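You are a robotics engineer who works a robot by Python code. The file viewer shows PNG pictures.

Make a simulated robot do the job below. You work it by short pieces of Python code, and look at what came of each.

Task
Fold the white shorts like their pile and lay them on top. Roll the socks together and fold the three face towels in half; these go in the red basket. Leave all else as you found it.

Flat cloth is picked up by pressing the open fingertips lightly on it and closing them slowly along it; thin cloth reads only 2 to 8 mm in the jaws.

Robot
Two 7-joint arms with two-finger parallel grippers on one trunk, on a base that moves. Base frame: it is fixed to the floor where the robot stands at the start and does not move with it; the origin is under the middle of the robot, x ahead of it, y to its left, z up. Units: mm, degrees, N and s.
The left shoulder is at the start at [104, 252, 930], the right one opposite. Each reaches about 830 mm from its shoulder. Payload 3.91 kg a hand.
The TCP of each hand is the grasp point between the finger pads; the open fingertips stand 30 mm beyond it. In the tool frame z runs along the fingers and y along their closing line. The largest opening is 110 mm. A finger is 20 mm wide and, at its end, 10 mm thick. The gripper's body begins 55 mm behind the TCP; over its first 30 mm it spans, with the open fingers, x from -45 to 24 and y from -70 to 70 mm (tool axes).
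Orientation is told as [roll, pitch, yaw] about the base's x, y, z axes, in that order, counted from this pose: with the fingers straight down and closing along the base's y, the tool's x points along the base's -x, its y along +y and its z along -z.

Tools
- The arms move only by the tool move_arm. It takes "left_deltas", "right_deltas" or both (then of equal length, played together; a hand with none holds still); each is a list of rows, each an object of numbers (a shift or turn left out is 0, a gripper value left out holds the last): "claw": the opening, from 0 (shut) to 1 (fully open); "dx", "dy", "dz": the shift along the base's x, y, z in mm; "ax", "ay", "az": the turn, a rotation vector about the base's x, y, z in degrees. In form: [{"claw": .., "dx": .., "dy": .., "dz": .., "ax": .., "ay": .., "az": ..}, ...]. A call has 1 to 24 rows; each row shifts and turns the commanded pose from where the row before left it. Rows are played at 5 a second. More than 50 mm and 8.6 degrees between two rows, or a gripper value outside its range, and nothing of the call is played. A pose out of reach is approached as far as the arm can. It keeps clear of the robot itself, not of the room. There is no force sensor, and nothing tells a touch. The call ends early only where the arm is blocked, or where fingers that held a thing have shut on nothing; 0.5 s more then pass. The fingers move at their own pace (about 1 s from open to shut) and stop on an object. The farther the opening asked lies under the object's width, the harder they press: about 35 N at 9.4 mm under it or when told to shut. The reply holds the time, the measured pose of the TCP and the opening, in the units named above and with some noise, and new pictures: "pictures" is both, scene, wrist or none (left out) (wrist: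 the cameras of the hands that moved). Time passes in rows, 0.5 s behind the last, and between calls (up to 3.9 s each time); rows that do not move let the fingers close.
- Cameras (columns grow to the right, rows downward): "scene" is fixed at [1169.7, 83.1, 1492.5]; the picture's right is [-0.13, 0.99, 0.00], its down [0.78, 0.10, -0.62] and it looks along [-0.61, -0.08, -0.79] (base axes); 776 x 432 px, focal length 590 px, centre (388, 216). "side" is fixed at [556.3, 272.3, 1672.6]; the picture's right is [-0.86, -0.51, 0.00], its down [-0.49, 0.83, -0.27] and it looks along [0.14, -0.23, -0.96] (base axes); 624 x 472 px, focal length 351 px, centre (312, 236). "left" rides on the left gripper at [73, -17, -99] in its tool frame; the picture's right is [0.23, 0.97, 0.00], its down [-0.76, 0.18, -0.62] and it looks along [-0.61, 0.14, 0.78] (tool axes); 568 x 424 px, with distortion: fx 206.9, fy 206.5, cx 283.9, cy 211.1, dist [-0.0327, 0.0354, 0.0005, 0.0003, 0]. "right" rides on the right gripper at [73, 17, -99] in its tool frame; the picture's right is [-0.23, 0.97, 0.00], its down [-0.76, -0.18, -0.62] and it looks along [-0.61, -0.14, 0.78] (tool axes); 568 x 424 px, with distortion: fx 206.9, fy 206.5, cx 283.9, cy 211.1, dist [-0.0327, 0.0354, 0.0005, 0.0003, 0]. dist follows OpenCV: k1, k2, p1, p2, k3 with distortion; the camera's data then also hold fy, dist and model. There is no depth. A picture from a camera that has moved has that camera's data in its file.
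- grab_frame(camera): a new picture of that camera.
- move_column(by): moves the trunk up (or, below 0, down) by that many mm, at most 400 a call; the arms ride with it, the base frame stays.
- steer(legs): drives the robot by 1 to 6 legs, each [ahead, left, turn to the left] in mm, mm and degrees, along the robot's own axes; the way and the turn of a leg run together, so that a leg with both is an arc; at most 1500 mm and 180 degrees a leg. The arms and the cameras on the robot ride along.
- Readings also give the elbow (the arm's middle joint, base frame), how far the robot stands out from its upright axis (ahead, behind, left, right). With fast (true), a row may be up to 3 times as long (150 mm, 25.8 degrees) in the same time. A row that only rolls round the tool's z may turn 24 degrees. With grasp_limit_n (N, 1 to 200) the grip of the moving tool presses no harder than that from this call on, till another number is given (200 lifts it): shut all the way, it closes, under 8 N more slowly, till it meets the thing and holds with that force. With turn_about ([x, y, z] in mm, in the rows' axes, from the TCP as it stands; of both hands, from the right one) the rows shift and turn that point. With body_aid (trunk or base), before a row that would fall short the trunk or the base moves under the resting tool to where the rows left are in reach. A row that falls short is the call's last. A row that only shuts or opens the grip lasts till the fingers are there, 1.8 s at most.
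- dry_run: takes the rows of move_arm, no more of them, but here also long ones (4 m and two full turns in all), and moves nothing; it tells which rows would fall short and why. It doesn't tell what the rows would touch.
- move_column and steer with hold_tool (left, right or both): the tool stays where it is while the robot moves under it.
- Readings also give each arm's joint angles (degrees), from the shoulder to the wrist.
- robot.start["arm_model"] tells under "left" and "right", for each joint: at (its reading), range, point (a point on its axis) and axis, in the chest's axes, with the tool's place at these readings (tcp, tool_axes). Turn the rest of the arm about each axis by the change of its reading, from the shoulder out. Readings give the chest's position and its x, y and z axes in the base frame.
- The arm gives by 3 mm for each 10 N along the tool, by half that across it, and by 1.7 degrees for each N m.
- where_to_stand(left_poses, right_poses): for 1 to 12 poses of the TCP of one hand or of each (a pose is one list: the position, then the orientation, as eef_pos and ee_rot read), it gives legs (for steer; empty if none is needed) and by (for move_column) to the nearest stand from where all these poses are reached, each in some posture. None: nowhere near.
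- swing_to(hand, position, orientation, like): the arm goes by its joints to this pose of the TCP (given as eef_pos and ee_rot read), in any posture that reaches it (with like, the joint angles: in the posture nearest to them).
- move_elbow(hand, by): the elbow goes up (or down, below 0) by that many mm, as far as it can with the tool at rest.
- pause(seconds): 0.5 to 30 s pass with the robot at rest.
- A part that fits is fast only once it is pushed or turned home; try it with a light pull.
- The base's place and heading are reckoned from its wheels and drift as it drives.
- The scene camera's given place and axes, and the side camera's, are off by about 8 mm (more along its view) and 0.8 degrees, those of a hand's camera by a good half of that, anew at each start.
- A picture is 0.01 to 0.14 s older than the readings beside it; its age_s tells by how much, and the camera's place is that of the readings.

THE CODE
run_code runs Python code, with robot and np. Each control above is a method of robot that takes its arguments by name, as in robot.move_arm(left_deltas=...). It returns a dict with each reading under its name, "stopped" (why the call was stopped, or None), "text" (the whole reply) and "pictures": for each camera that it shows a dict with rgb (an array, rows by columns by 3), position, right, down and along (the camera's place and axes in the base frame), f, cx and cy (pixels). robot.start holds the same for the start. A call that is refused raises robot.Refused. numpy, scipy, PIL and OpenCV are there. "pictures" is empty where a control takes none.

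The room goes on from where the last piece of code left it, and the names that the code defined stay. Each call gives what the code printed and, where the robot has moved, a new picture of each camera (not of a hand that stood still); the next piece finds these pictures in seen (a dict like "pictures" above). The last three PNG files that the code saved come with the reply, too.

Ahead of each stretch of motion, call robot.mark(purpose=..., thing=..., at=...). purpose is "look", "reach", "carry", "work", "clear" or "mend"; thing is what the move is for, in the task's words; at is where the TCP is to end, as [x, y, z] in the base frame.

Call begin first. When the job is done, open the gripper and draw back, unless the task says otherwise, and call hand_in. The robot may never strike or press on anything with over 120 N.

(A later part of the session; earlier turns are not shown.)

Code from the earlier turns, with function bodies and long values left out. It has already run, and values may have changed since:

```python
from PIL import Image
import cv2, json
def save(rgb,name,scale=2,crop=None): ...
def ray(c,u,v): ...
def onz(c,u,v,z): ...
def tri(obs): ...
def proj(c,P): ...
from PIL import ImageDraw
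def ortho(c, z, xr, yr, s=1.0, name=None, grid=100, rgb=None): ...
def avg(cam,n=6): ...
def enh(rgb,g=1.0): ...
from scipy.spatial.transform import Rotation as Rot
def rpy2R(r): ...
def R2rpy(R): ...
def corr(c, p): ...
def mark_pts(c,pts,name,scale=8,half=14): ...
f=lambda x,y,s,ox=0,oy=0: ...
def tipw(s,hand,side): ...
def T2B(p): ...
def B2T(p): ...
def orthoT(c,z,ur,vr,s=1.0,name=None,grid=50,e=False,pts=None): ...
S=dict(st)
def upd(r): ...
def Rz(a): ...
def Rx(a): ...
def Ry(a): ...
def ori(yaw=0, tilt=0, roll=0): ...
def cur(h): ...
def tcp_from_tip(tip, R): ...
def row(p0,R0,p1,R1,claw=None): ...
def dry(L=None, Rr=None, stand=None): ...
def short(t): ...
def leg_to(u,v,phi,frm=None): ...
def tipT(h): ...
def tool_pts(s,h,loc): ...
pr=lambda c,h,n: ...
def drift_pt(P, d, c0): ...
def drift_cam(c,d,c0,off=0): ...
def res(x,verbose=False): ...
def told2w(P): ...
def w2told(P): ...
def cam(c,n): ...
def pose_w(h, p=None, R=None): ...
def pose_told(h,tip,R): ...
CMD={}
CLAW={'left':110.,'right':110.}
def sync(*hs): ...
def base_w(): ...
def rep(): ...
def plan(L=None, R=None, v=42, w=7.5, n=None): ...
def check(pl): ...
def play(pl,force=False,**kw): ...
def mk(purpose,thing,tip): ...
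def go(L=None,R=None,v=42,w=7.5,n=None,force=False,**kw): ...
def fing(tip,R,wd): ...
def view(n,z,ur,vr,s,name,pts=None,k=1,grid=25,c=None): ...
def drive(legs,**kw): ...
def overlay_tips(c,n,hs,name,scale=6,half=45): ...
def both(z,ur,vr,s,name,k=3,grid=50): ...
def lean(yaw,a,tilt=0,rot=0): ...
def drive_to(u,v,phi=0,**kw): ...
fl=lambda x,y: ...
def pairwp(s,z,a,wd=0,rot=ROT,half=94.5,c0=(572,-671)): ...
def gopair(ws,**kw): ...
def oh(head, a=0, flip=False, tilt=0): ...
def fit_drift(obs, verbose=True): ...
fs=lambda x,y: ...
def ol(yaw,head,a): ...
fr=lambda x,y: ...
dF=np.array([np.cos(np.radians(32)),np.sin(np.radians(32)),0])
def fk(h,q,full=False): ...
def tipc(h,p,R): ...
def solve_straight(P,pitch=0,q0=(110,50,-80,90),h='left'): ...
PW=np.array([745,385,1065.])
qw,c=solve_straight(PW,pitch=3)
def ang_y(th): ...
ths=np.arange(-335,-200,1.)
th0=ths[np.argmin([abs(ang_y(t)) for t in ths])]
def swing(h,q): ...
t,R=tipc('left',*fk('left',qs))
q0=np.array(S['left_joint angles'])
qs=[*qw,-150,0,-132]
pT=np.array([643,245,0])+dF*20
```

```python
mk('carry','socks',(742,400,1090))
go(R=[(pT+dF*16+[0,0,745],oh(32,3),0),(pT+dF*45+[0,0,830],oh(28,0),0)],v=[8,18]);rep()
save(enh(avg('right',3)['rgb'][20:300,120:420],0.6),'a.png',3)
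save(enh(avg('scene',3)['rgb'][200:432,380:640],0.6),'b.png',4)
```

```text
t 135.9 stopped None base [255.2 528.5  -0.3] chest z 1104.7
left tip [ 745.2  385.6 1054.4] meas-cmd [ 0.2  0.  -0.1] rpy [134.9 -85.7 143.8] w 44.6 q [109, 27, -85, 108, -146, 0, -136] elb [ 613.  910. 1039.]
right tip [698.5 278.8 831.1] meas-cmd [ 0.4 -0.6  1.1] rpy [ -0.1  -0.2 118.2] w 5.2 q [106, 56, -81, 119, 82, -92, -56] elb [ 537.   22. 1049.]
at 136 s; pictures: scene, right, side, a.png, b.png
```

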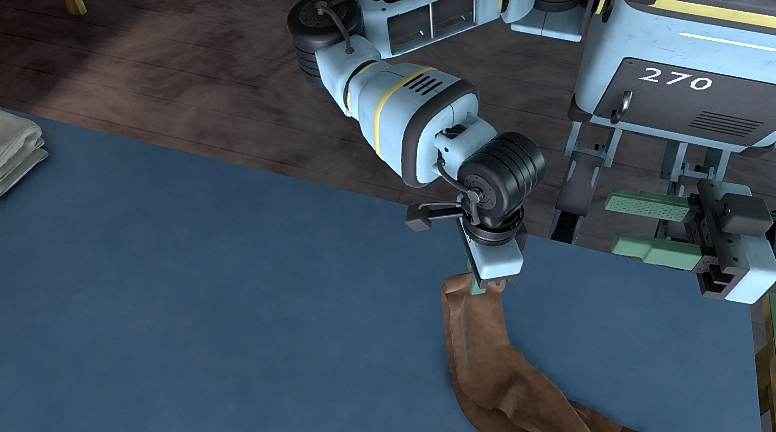

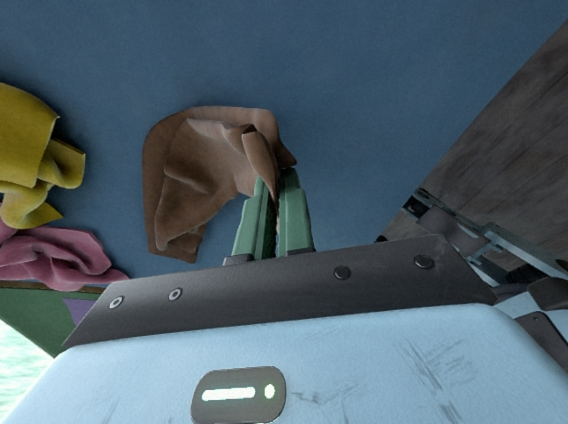

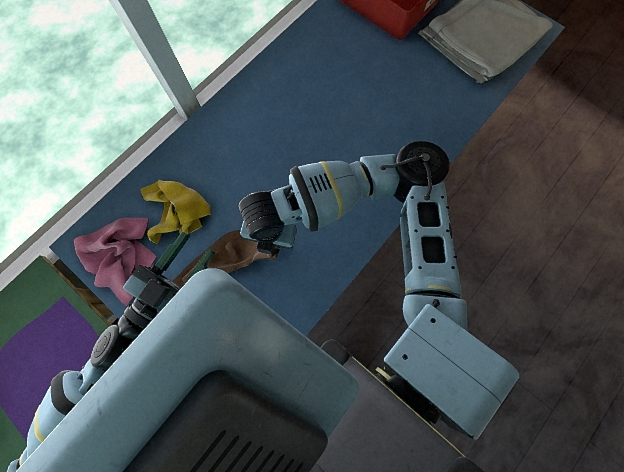

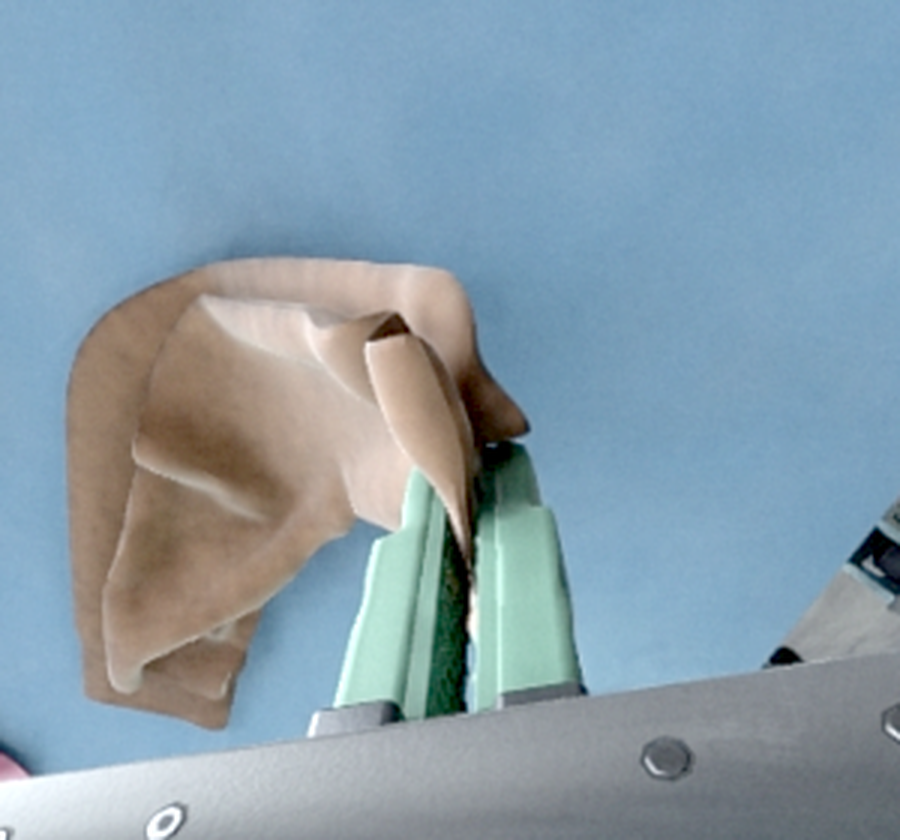

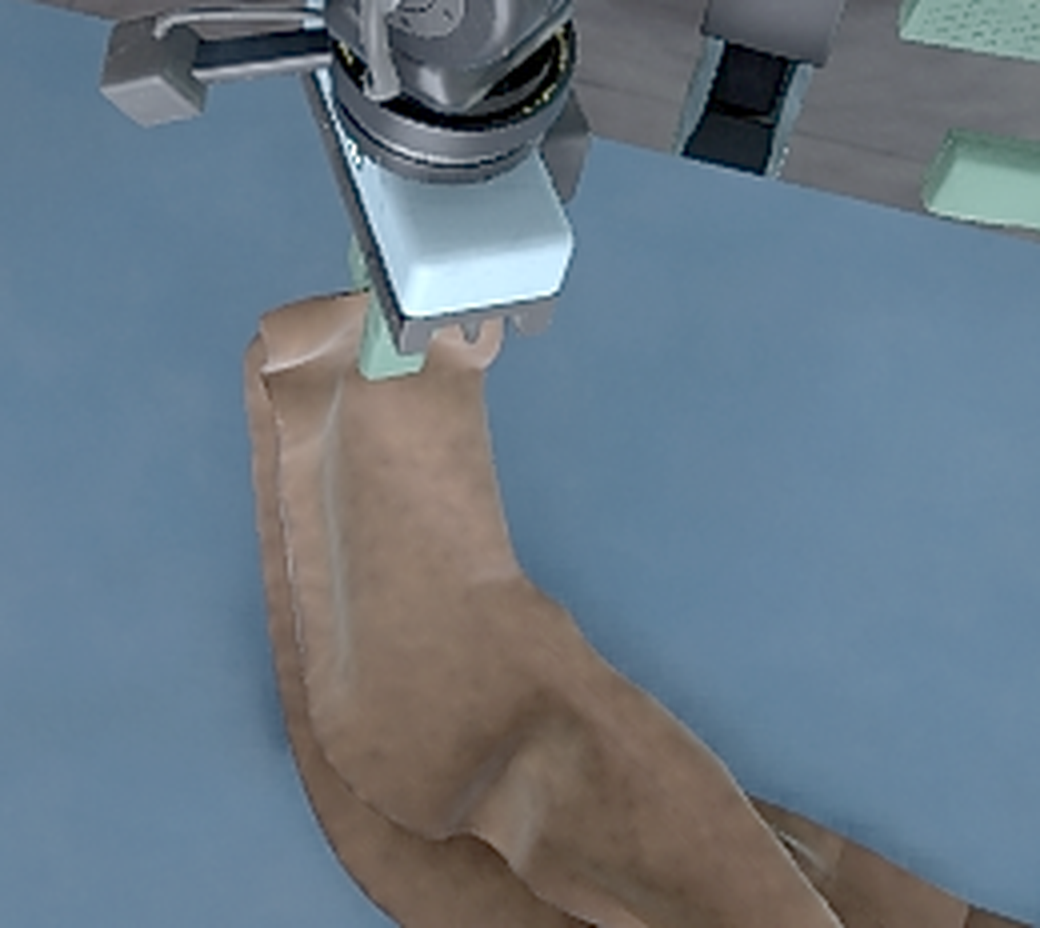

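```python
tl,Rl=tipc('left',*cur('left'));ax=Rl[:,2];print(tl,ax)
pin=tl-22*ax;pin[2]=tl[2]+17
pout=tl+62*ax;pout[2]=pin[2]
go(R=[((748,305,950),oh(18,0),0),(pout+[0,0,-12],oh(9,0),0),(tl+25*ax+[0,0,16],oh(9,0),0),(pin,oh(9,0),0)],v=[22,22,12,10]);rep()
save(enh(avg('scene',3)['rgb'][60:432,480:776],0.6),'b.png',3)
save(enh(avg('left',3)['rgb'][0:300,120:440],0.6),'a.png',3)
```

```text
[ 745.16079393  385.60561202 1064.38798909] [ 0.14941206 -0.98735756  0.05292535]
t 140.6 stopped None base [255.2 528.5  -0.3] chest z 1103.7
left tip [ 745.2  385.6 1054.4] meas-cmd [ 0.2  0.  -0.1] rpy [134.9 -85.7 143.8] w 44.6 q [110, 27, -85, 108, -146, 0, -136] elb [ 614.  911. 1039.]
right tip [ 742.   406.7 1082.3] meas-cmd [ 0.1 -0.7  0.9] rpy [ 0.1  0.1 99.3] w 5.2 q [145, 29, -87, 93, 113, -104, -32] elb [ 605.  149. 1223.]
at 144 s; pictures: scene, right, side, b.png, a.png
```

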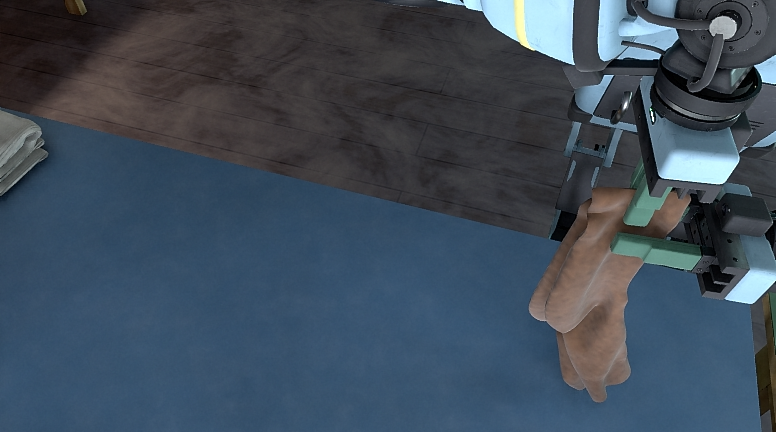

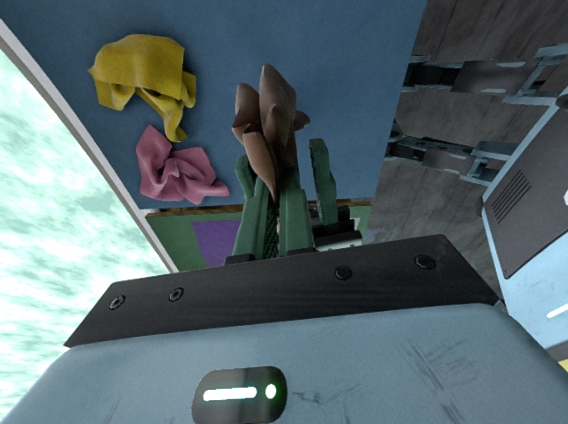

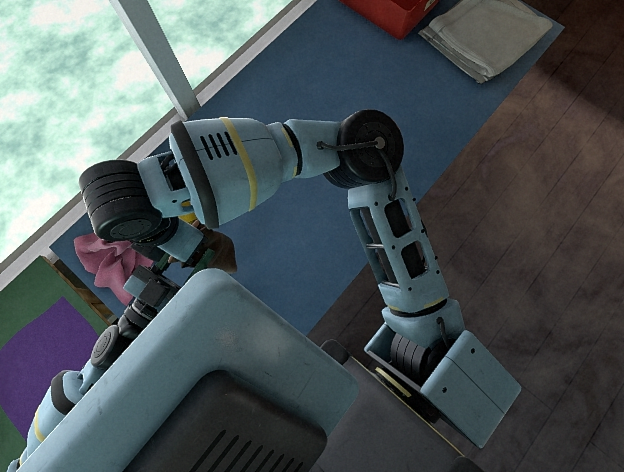

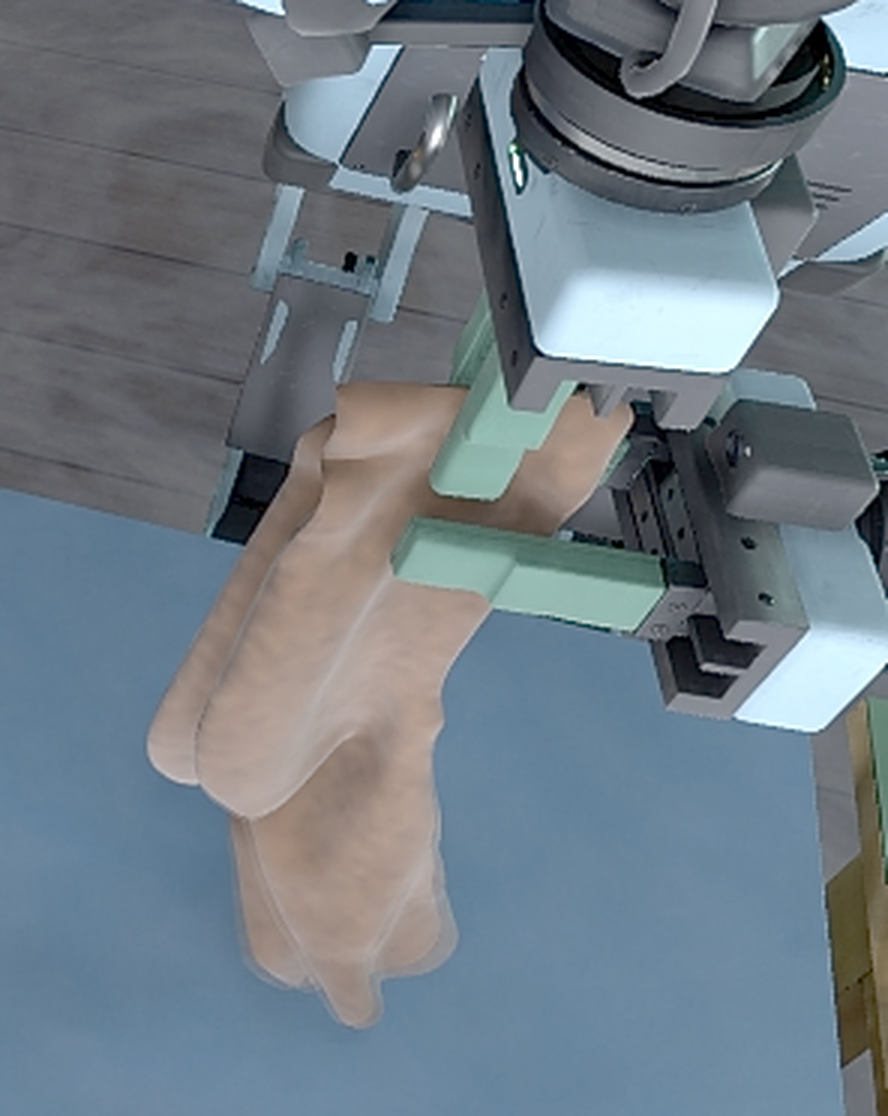

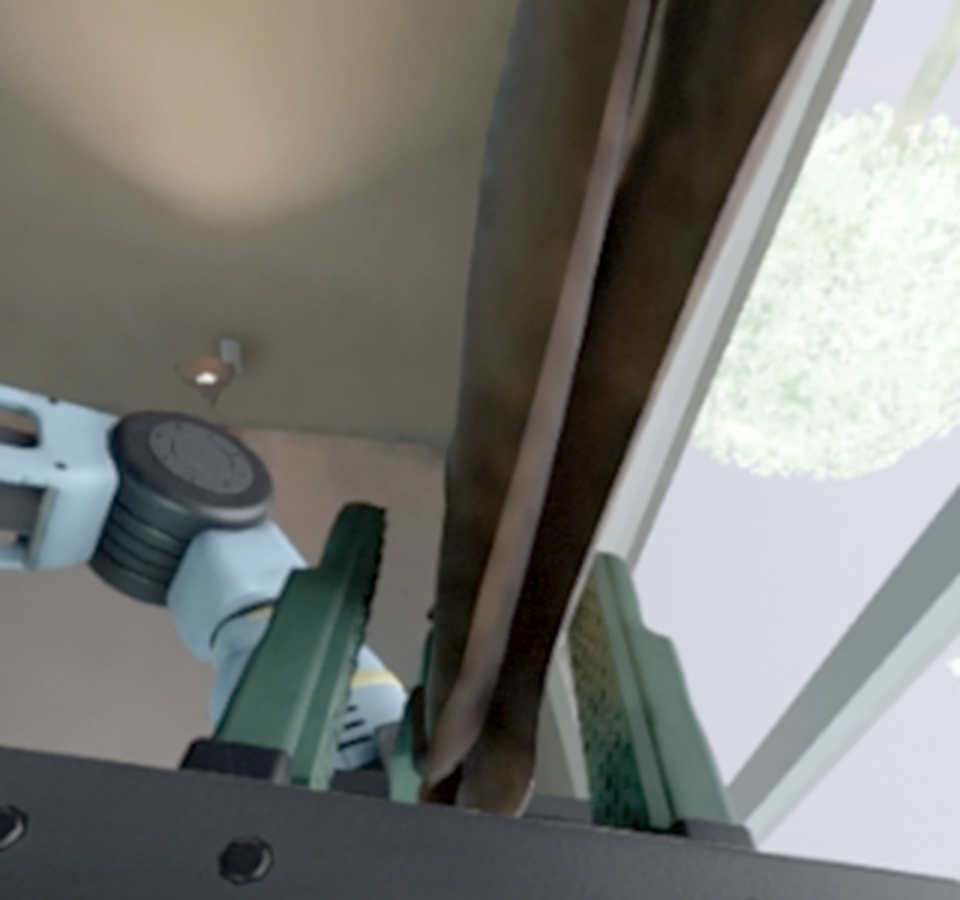

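```python
r=upd(robot.move_arm(left_deltas=[{'claw':0.25},{'claw':0.12},{'claw':0.0},{}]));CLAW['left']=0;rep()
if S['left_width']>1.5:
    mk('clear','socks',tl+110*ax+[0,0,40])
    go(R=[(None,None,35),(pin+[0,0,40],None,45),(tl+115*ax+[0,0,45],oh(9,0),80)],v=[10,14,24],n=[2,0,0]);rep()
    save(enh(avg('scene',2)['rgb'][60:432,480:776],0.6),'b.png',3)
```

```text
t 149.7 stopped None base [255.2 528.5  -0.3] chest z 1103.7
left tip [ 748.1  386.7 1054. ] meas-cmd [ 3.1  1.1 -0.5] rpy [135.4 -85.8 143.8] w 4.0 q [109, 27, -85, 108, -146, 0, -136] elb [ 614.  911. 1038.]
right tip [ 740.4  406.4 1082.1] meas-cmd [-1.5 -1.   0.7] rpy [ 0.5  0.  99.3] w 5.2 q [145, 29, -87, 93, 113, -104, -32] elb [ 605.  149. 1223.]
t 153.1 stopped None base [255.2 528.5  -0.3] chest z 1104.7
left tip [ 745.5  385.9 1054. ] meas-cmd [ 0.5  0.3 -0.5] rpy [134.7 -85.7 144.1] w 4.0 q [109, 27, -85, 108, -146, 0, -136] elb [ 613.  910. 1039.]
right tip [ 762.5  270.9 1116. ] meas-cmd [ 0.2 -1.1  0.5] rpy [-0.2 -0.3 99.2] w 80.2 q [150, 43, -90, 88, 112, -110, -50] elb [ 558.   77. 1224.]
at 154 s; pictures: scene, right, left, side, b.png
```

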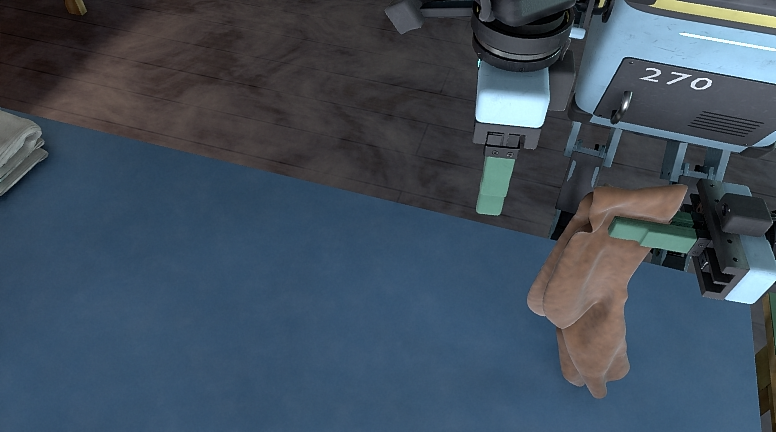

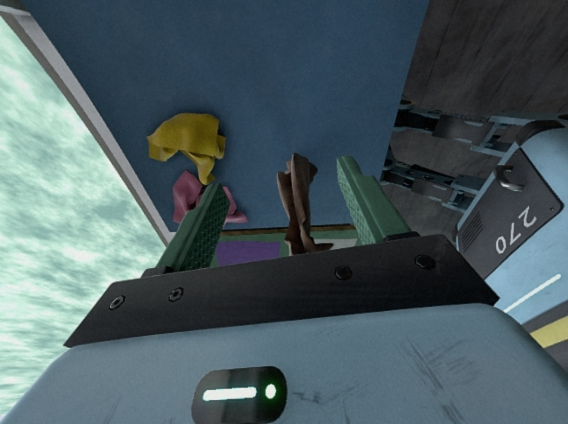

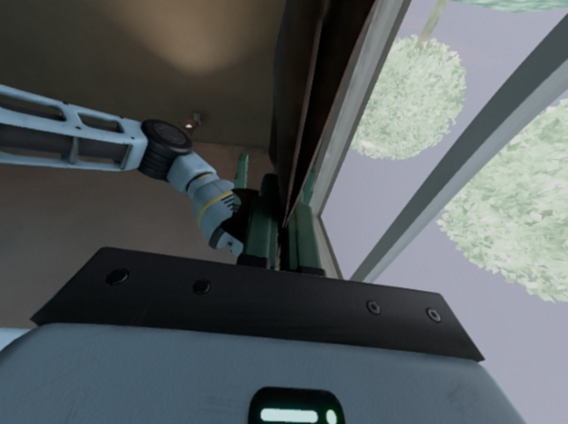

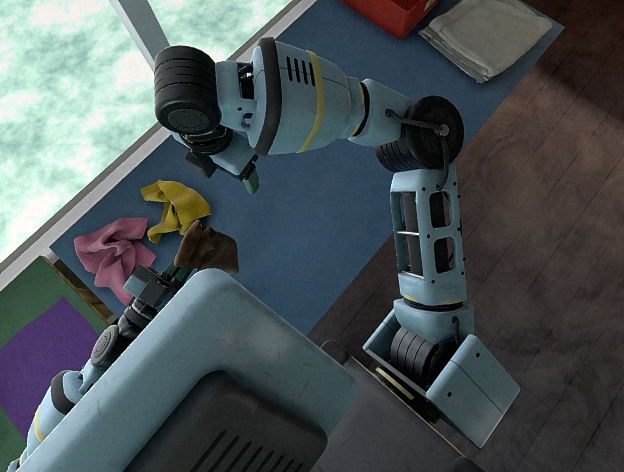

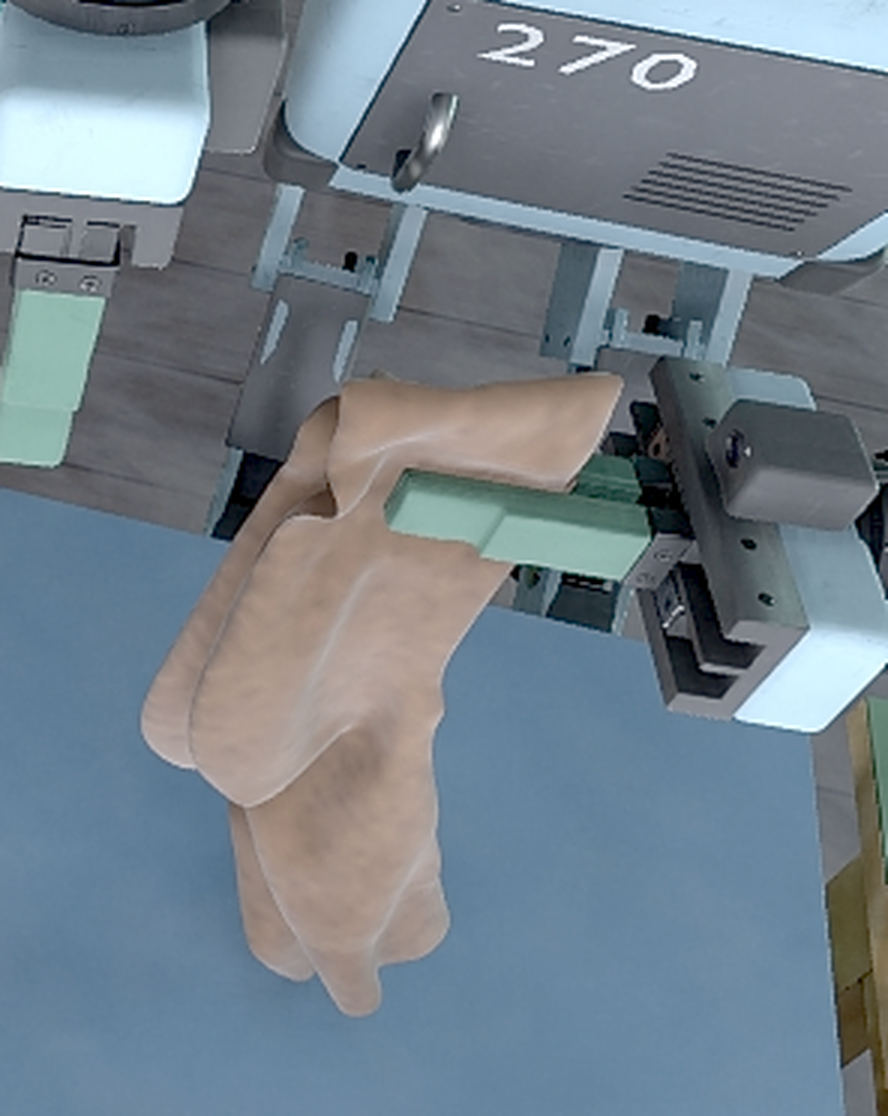

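```python
def planeview(c,n,O,ex,ey,xr,yr,s,name=None,g=0.6,grid=25):
    # picture in the plane O+x*ex+y*ey (table axes); x to the right, y up
    C=cam(c,n);xs=np.arange(xr[0],xr[1],1/s);ys=np.arange(yr[1],yr[0],-1/s);X,Y=np.meshgrid(xs,ys)
    uv=proj(C,T2B(O+X[...,None]*ex+Y[...,None]*ey)).astype(np.float32)
    I=Image.fromarray(enh(cv2.remap(c['rgb'],uv[...,0],uv[...,1],cv2.INTER_CUBIC),g));d=ImageDraw.Draw(I,'RGBA')
    for x in range(int(np.ceil(xr[0]/grid)*grid),int(xr[1]),grid):d.line([((x-xr[0])*s,0),((x-xr[0])*s,I.height)],fill=(255,255,0,70));d.text(((x-xr[0])*s+2,2),str(x),fill=(255,255,0,255))
    for y in range(int(np.ceil(yr[0]/grid)*grid),int(yr[1]),grid):d.line([(0,(yr[1]-y)*s),(I.width,(yr[1]-y)*s)],fill=(255,255,0,70));d.text((2,(yr[1]-y)*s),str(y),fill=(255,255,0,255))
    if name:I.save(name)
    return I
def windview(name,off=0):
    tl,Rl=tipc('left',*cur('left'));a=Rl[:,2].copy();a[2]=0;a/=np.linalg.norm(a);fw=np.array([-a[1],a[0],0])
    I1=planeview(avg('scene',2),'scene',tl+off*fw,-a,np.array([0,0,1.]),(-130,130),(-380,90),2.2)
    I2=planeview(avg('right',2),'right',tl+10*a,-fw,np.array([0,0,1.]),(-130,130),(-380,90),2.2)
    Image.fromarray(np.hstack([np.array(I1),np.array(I2)])).save(name)
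windview('a.png')
def rollrows(total,step=22):
    n=int(np.ceil(abs(total)/step));a=CMD['left'][1][:,2]*total/n
    return [dict(ax=float(a[0]),ay=float(a[1]),az=float(a[2])) for i in range(n)]
for tot in(280,400,600): print(tot,robot.dry_run(left_deltas=rollrows(tot,tot/24+.01))['text'][:400])
```

```text
280 left hand would fall short: row 5, 6, 7, 8, 9, 10, 11, 12, 13, 14, 15, 16, 17, 18, 19, 20, 21 (row 5: joint 5, 7 at its end (1 is at the shoulder); short by 2.0 mm and 3.0 degrees; another posture of the arm reaches the last pose; with body_aid the robot looks for a place from which the rows are in reach)
400 left hand would fall short: row 4, 5, 6, 7, 8, 9, 10, 11, 12, 13, 14, 15, 22, 23, 24 (row 4: joint 5, 7 at its end (1 is at the shoulder); short by 2.0 mm and 11.0 degrees; another posture of the arm reaches the last pose; with body_aid the robot looks for a place from which the rows are in reach)
600 left hand would fall short: row 3, 4, 5, 6, 7, 8, 9, 10, 15, 16, 17, 18, 19, 20, 21, 22 (row 3: joint 5, 7 at its end (1 is at the shoulder); short by 2.0 mm and 20.0 degrees; another posture of the arm reaches the last pose; with body_aid the robot looks for a place from which the rows are in reach)
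at 154 s; pictures: scene, side, a.png
```

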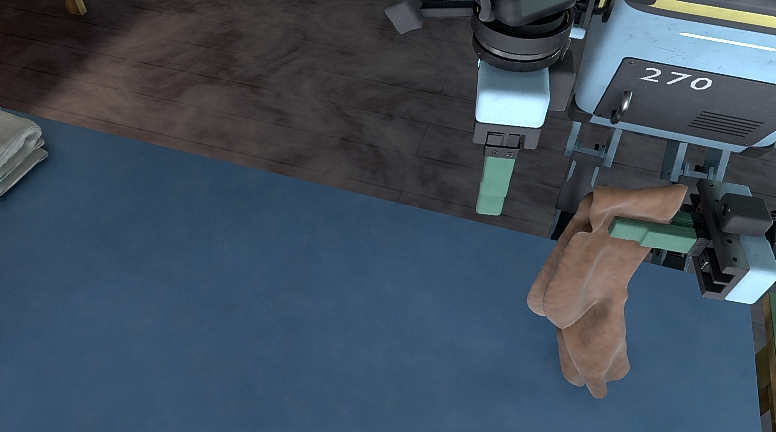

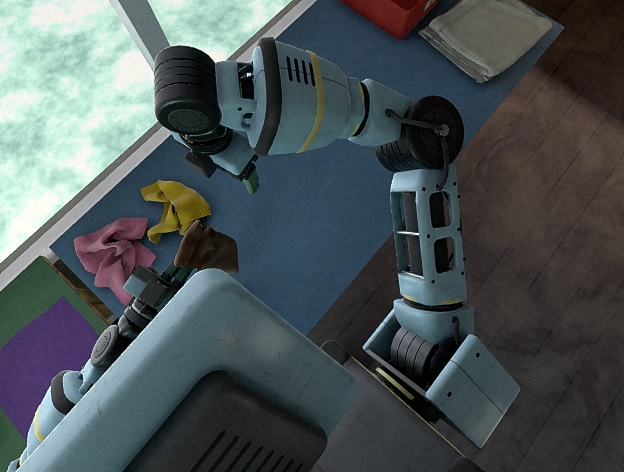

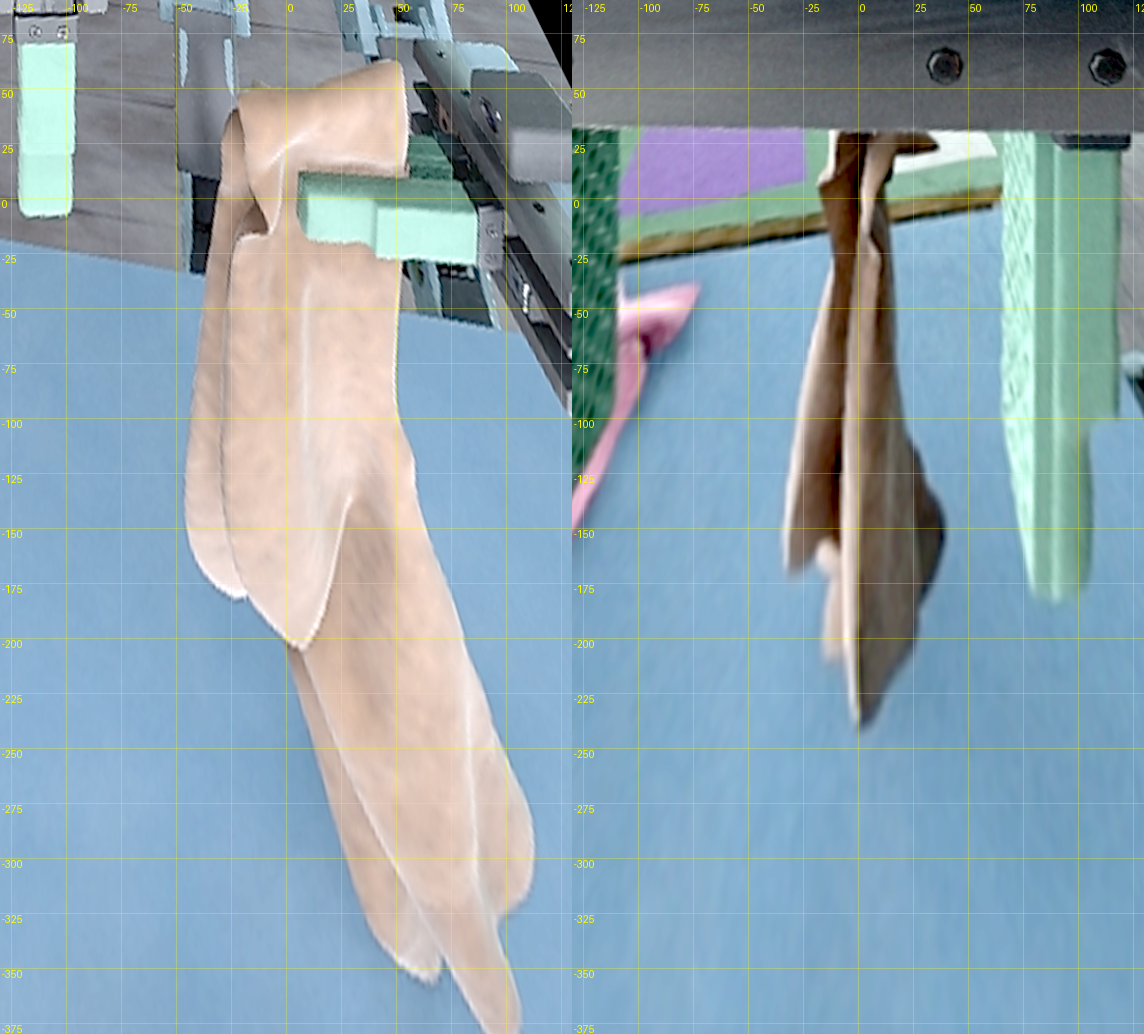

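```python
for tot in(-280,-400,-600): print(tot,robot.dry_run(left_deltas=rollrows(tot,abs(tot)/24+.01))['text'][:400])
```

```text
-280 every row is in reach
-400 every row is in reach
-600 every row is in reach
at 154 s; pictures: scene, side
```

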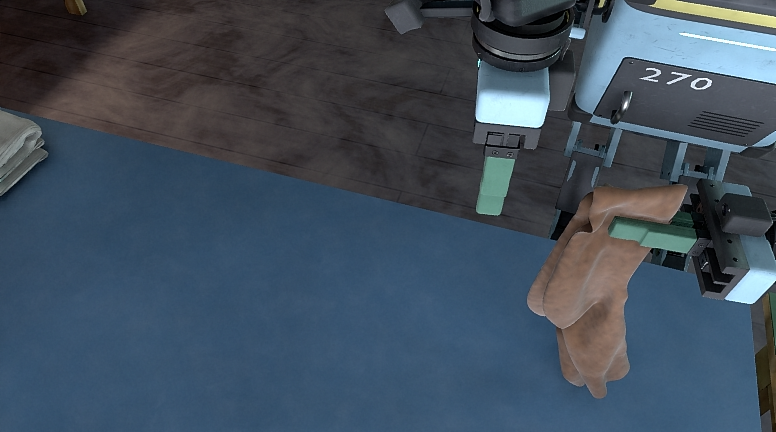

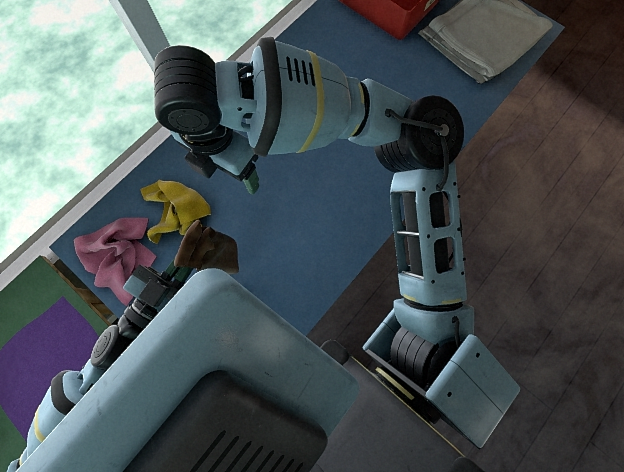

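```python
def wind(total,step=20):
    rows=rollrows(total,step);r=upd(robot.move_arm(left_deltas=rows))
    p,R=CMD['left'];CMD['left']=(p,Rot.from_rotvec(R[:,2]*np.radians(total)).as_matrix()@R)
    if r['stopped']:print('STOPPED',r['stopped']);sync('left')
mk('work','socks',tl-[0,0,30])
wind(-330);rep();windview('a.png')
save(enh(avg('left',2)['rgb'][60:330,120:440],0.6),'b.png',3)
```

```text
t 157.9 stopped None base [255.2 528.5  -0.3] chest z 1104.7
left tip [ 745.1  385.1 1055.9] meas-cmd [ 0.1 -0.5 -0.2] rpy [  95.6  -56.8 -176.1] w 4.0 q [109, 27, -85, 108, 24, 0, 24] elb [ 614.  910. 1039.]
right tip [ 762.4  271.  1116. ] meas-cmd [ 0.1 -1.   0.5] rpy [-0.2 -0.2 99.1] w 80.2 q [150, 43, -90, 88, 112, -110, -50] elb [ 559.   77. 1224.]
at 159 s; pictures: scene, left, side, a.png, b.png
```

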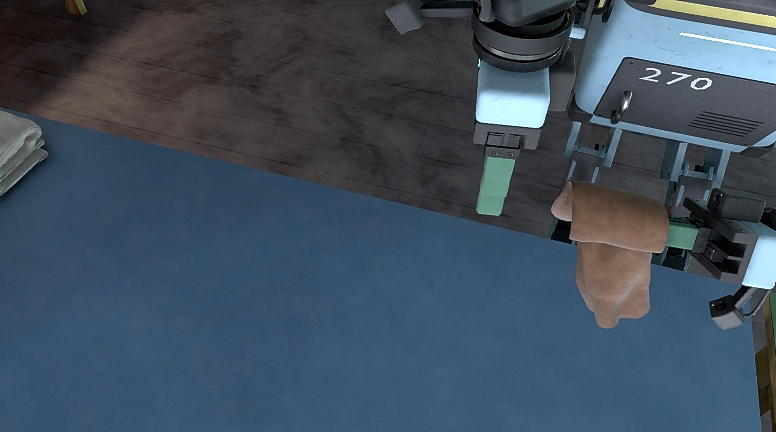

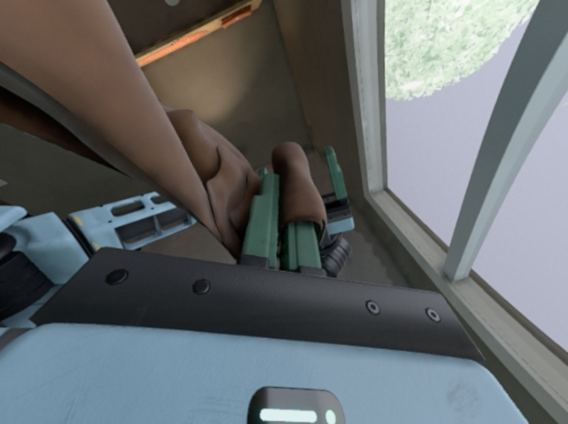

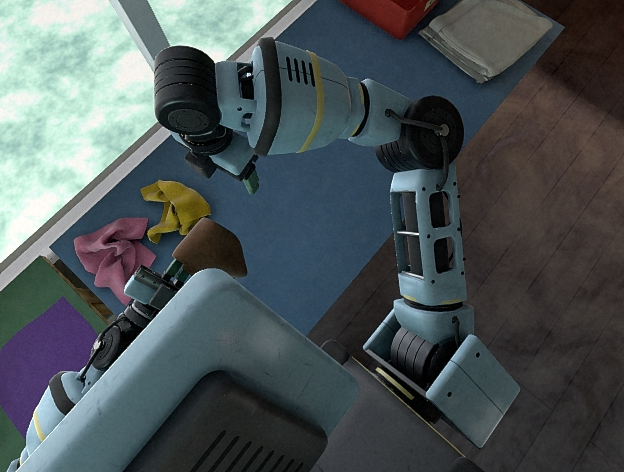

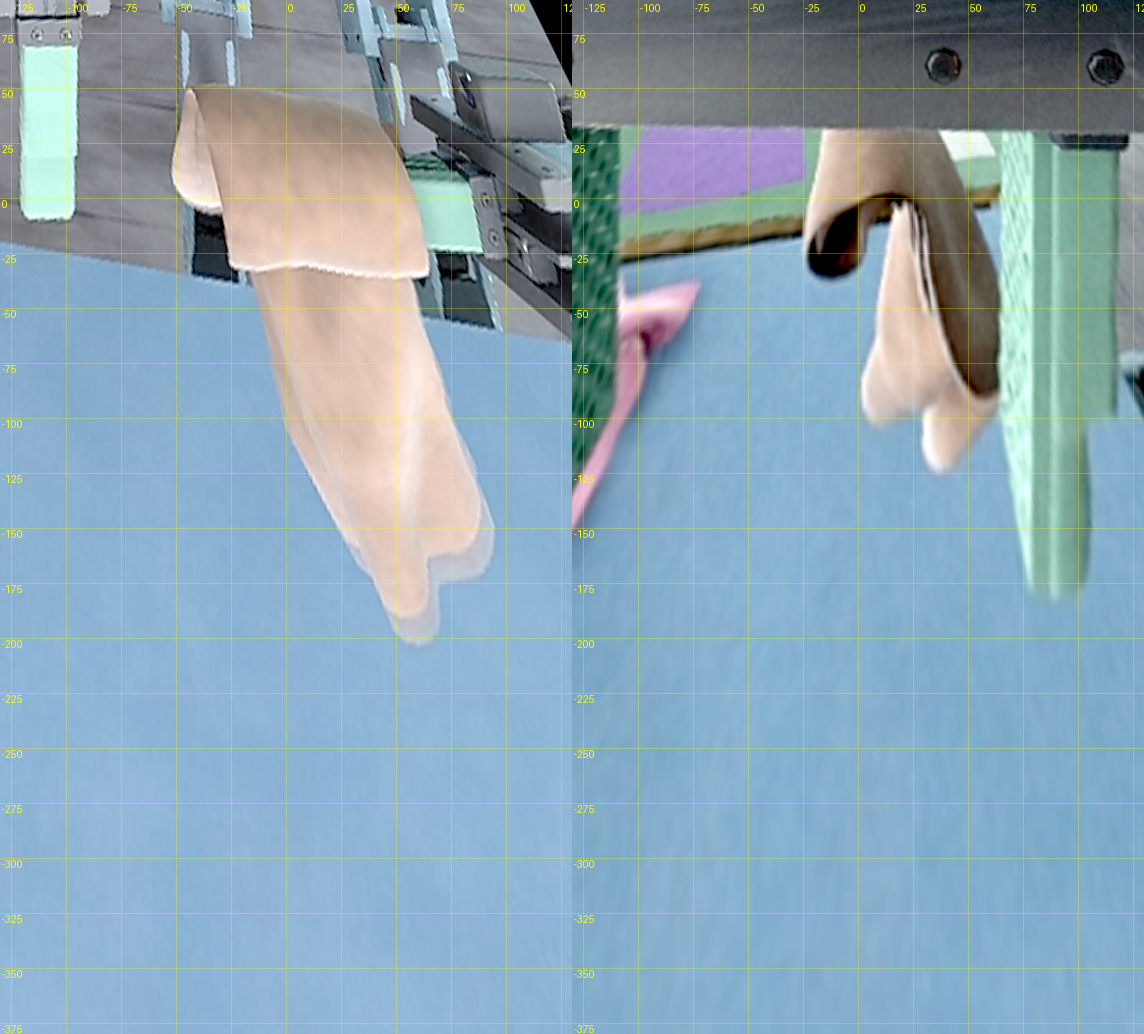

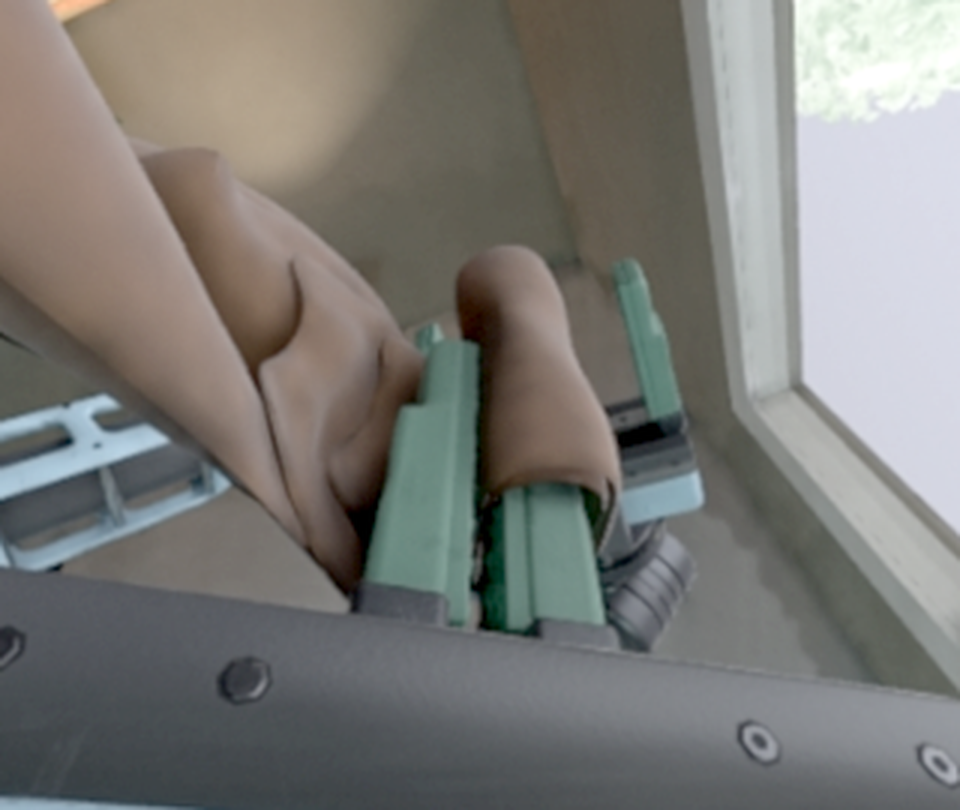

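```python
print(robot.dry_run(left_deltas=rollrows(-282,16))['text'][:300])
wind(-280,16);rep();windview('a.png')
save(enh(avg('left',2)['rgb'][60:330,120:440],0.6),'b.png',3)
```

```text
every row is in reach
t 162.7 stopped None base [255.2 528.5  -0.3] chest z 1104.4
left tip [ 745.5  385.2 1060.6] meas-cmd [ 0.5 -0.4  0.1] rpy [  93.2   22.7 -170. ] w 4.0 q [109, 27, -85, 108, 164, 0, 164] elb [ 614.  910. 1039.]
right tip [ 762.5  271.1 1116. ] meas-cmd [ 0.2 -1.   0.5] rpy [-0.2 -0.2 99.1] w 80.2 q [150, 43, -90, 88, 112, -110, -50] elb [ 559.   77. 1224.]
at 164 s; pictures: scene, left, side, a.png, b.png
```

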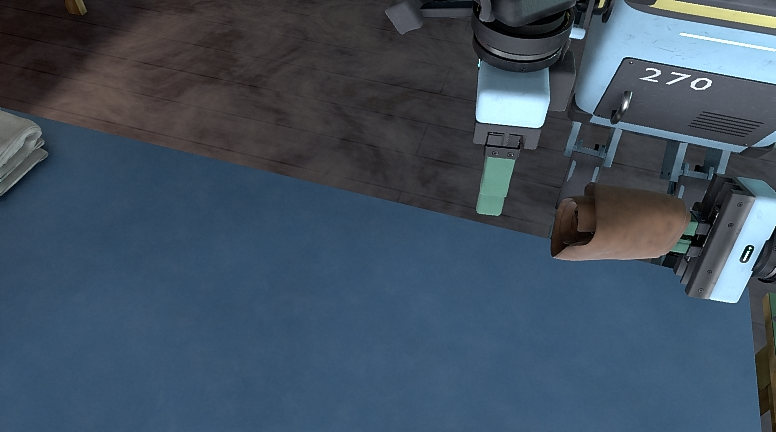

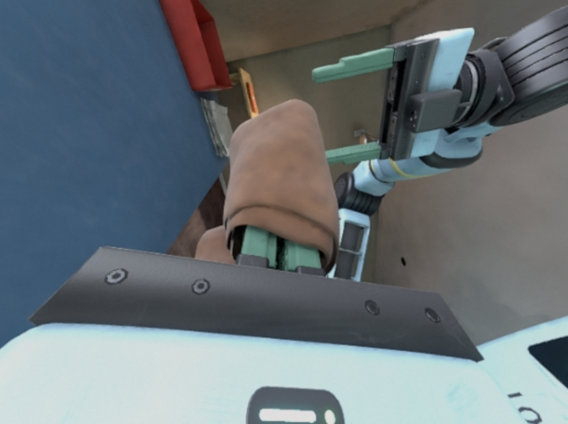

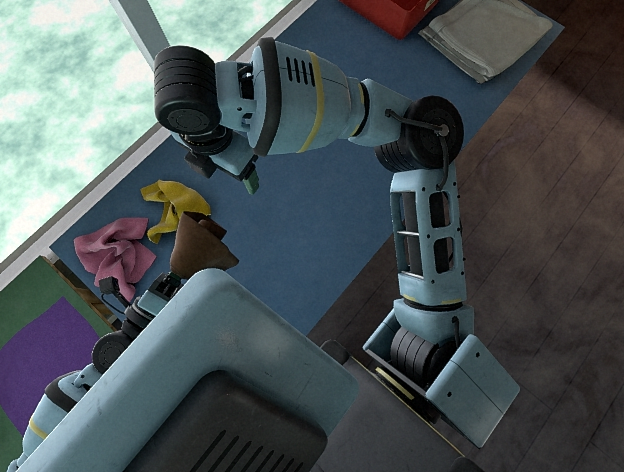

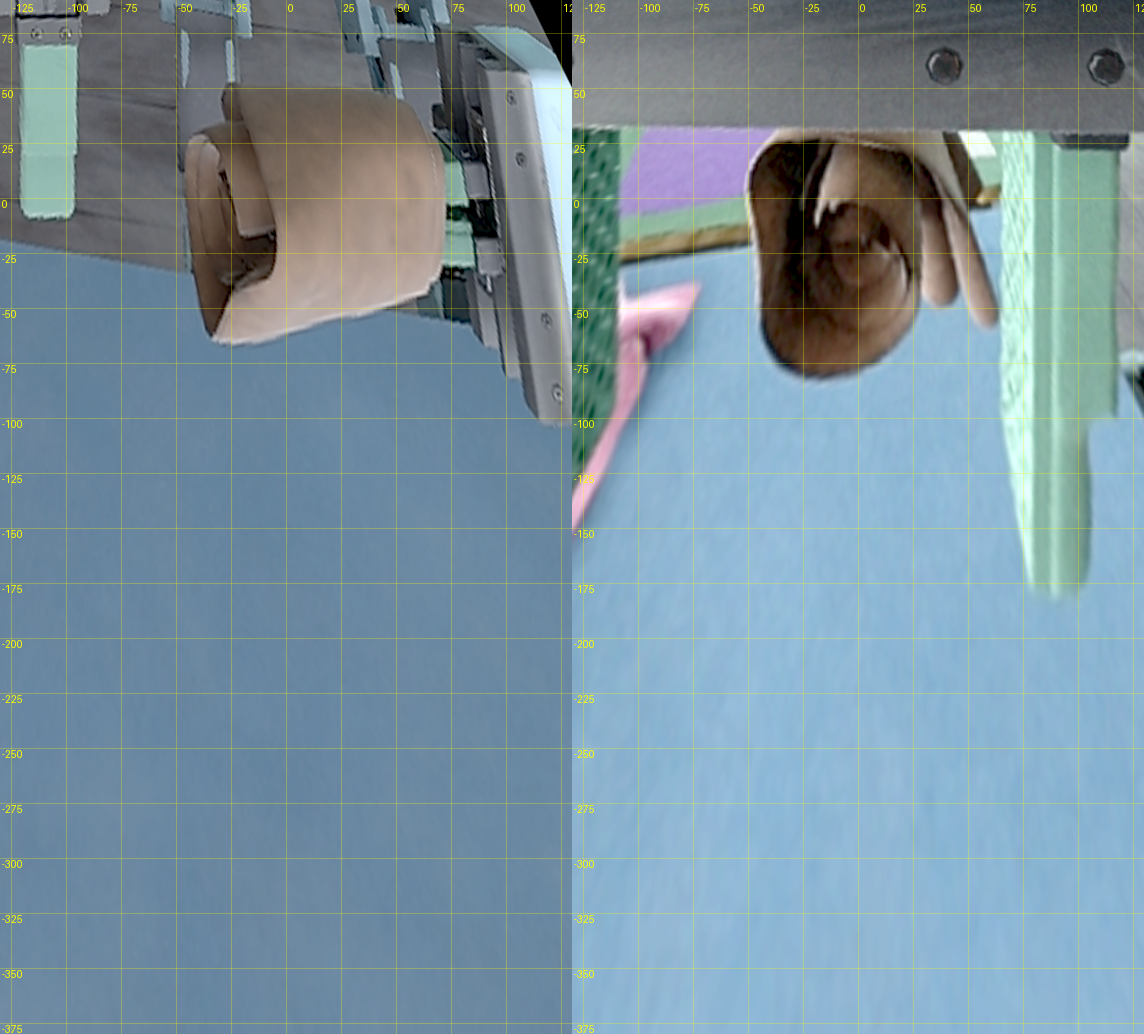

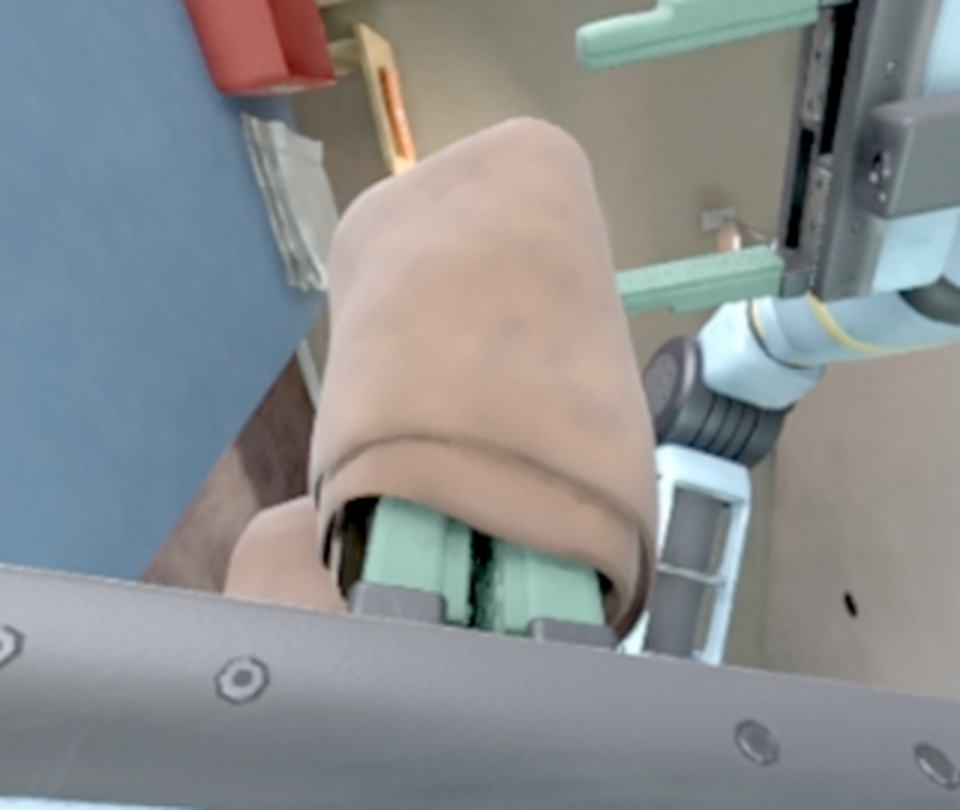

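```python
tl,Rl=tipc('left',*cur('left'));ax=Rl[:,2];fw=np.array([-ax[1],ax[0],0]);fw/=np.linalg.norm(fw)
pg=tl+17*ax+4*fw
mk('reach','socks',pg+[0,0,-18])
go(R=[(tl+75*ax+4*fw+[0,0,12],oh(9,0),98),(pg+[0,0,-20],oh(9,0),98)],v=[18,14]);rep()
save(enh(avg('scene',2)['rgb'][100:320,500:776],0.6),'a.png',4)
save(enh(avg('right',2)['rgb'][60:300,140:440],0.6),'b.png',3)
```

```text
t 166.3 stopped None base [255.2 528.5  -0.3] chest z 1104.2
left tip [ 745.4  385.1 1060.4] meas-cmd [ 0.4 -0.4 -0.1] rpy [  93.2   23.  -170. ] w 4.0 q [110, 27, -85, 108, 164, 0, 164] elb [ 614.  910. 1039.]
right tip [ 751.9  367.9 1046.3] meas-cmd [-0.2 -1.1  1. ] rpy [ 0.1 -0.1 99.2] w 98.2 q [144, 35, -91, 97, 111, -100, -36] elb [ 595.  117. 1208.]
at 167 s; pictures: scene, right, side, a.png, b.png
```

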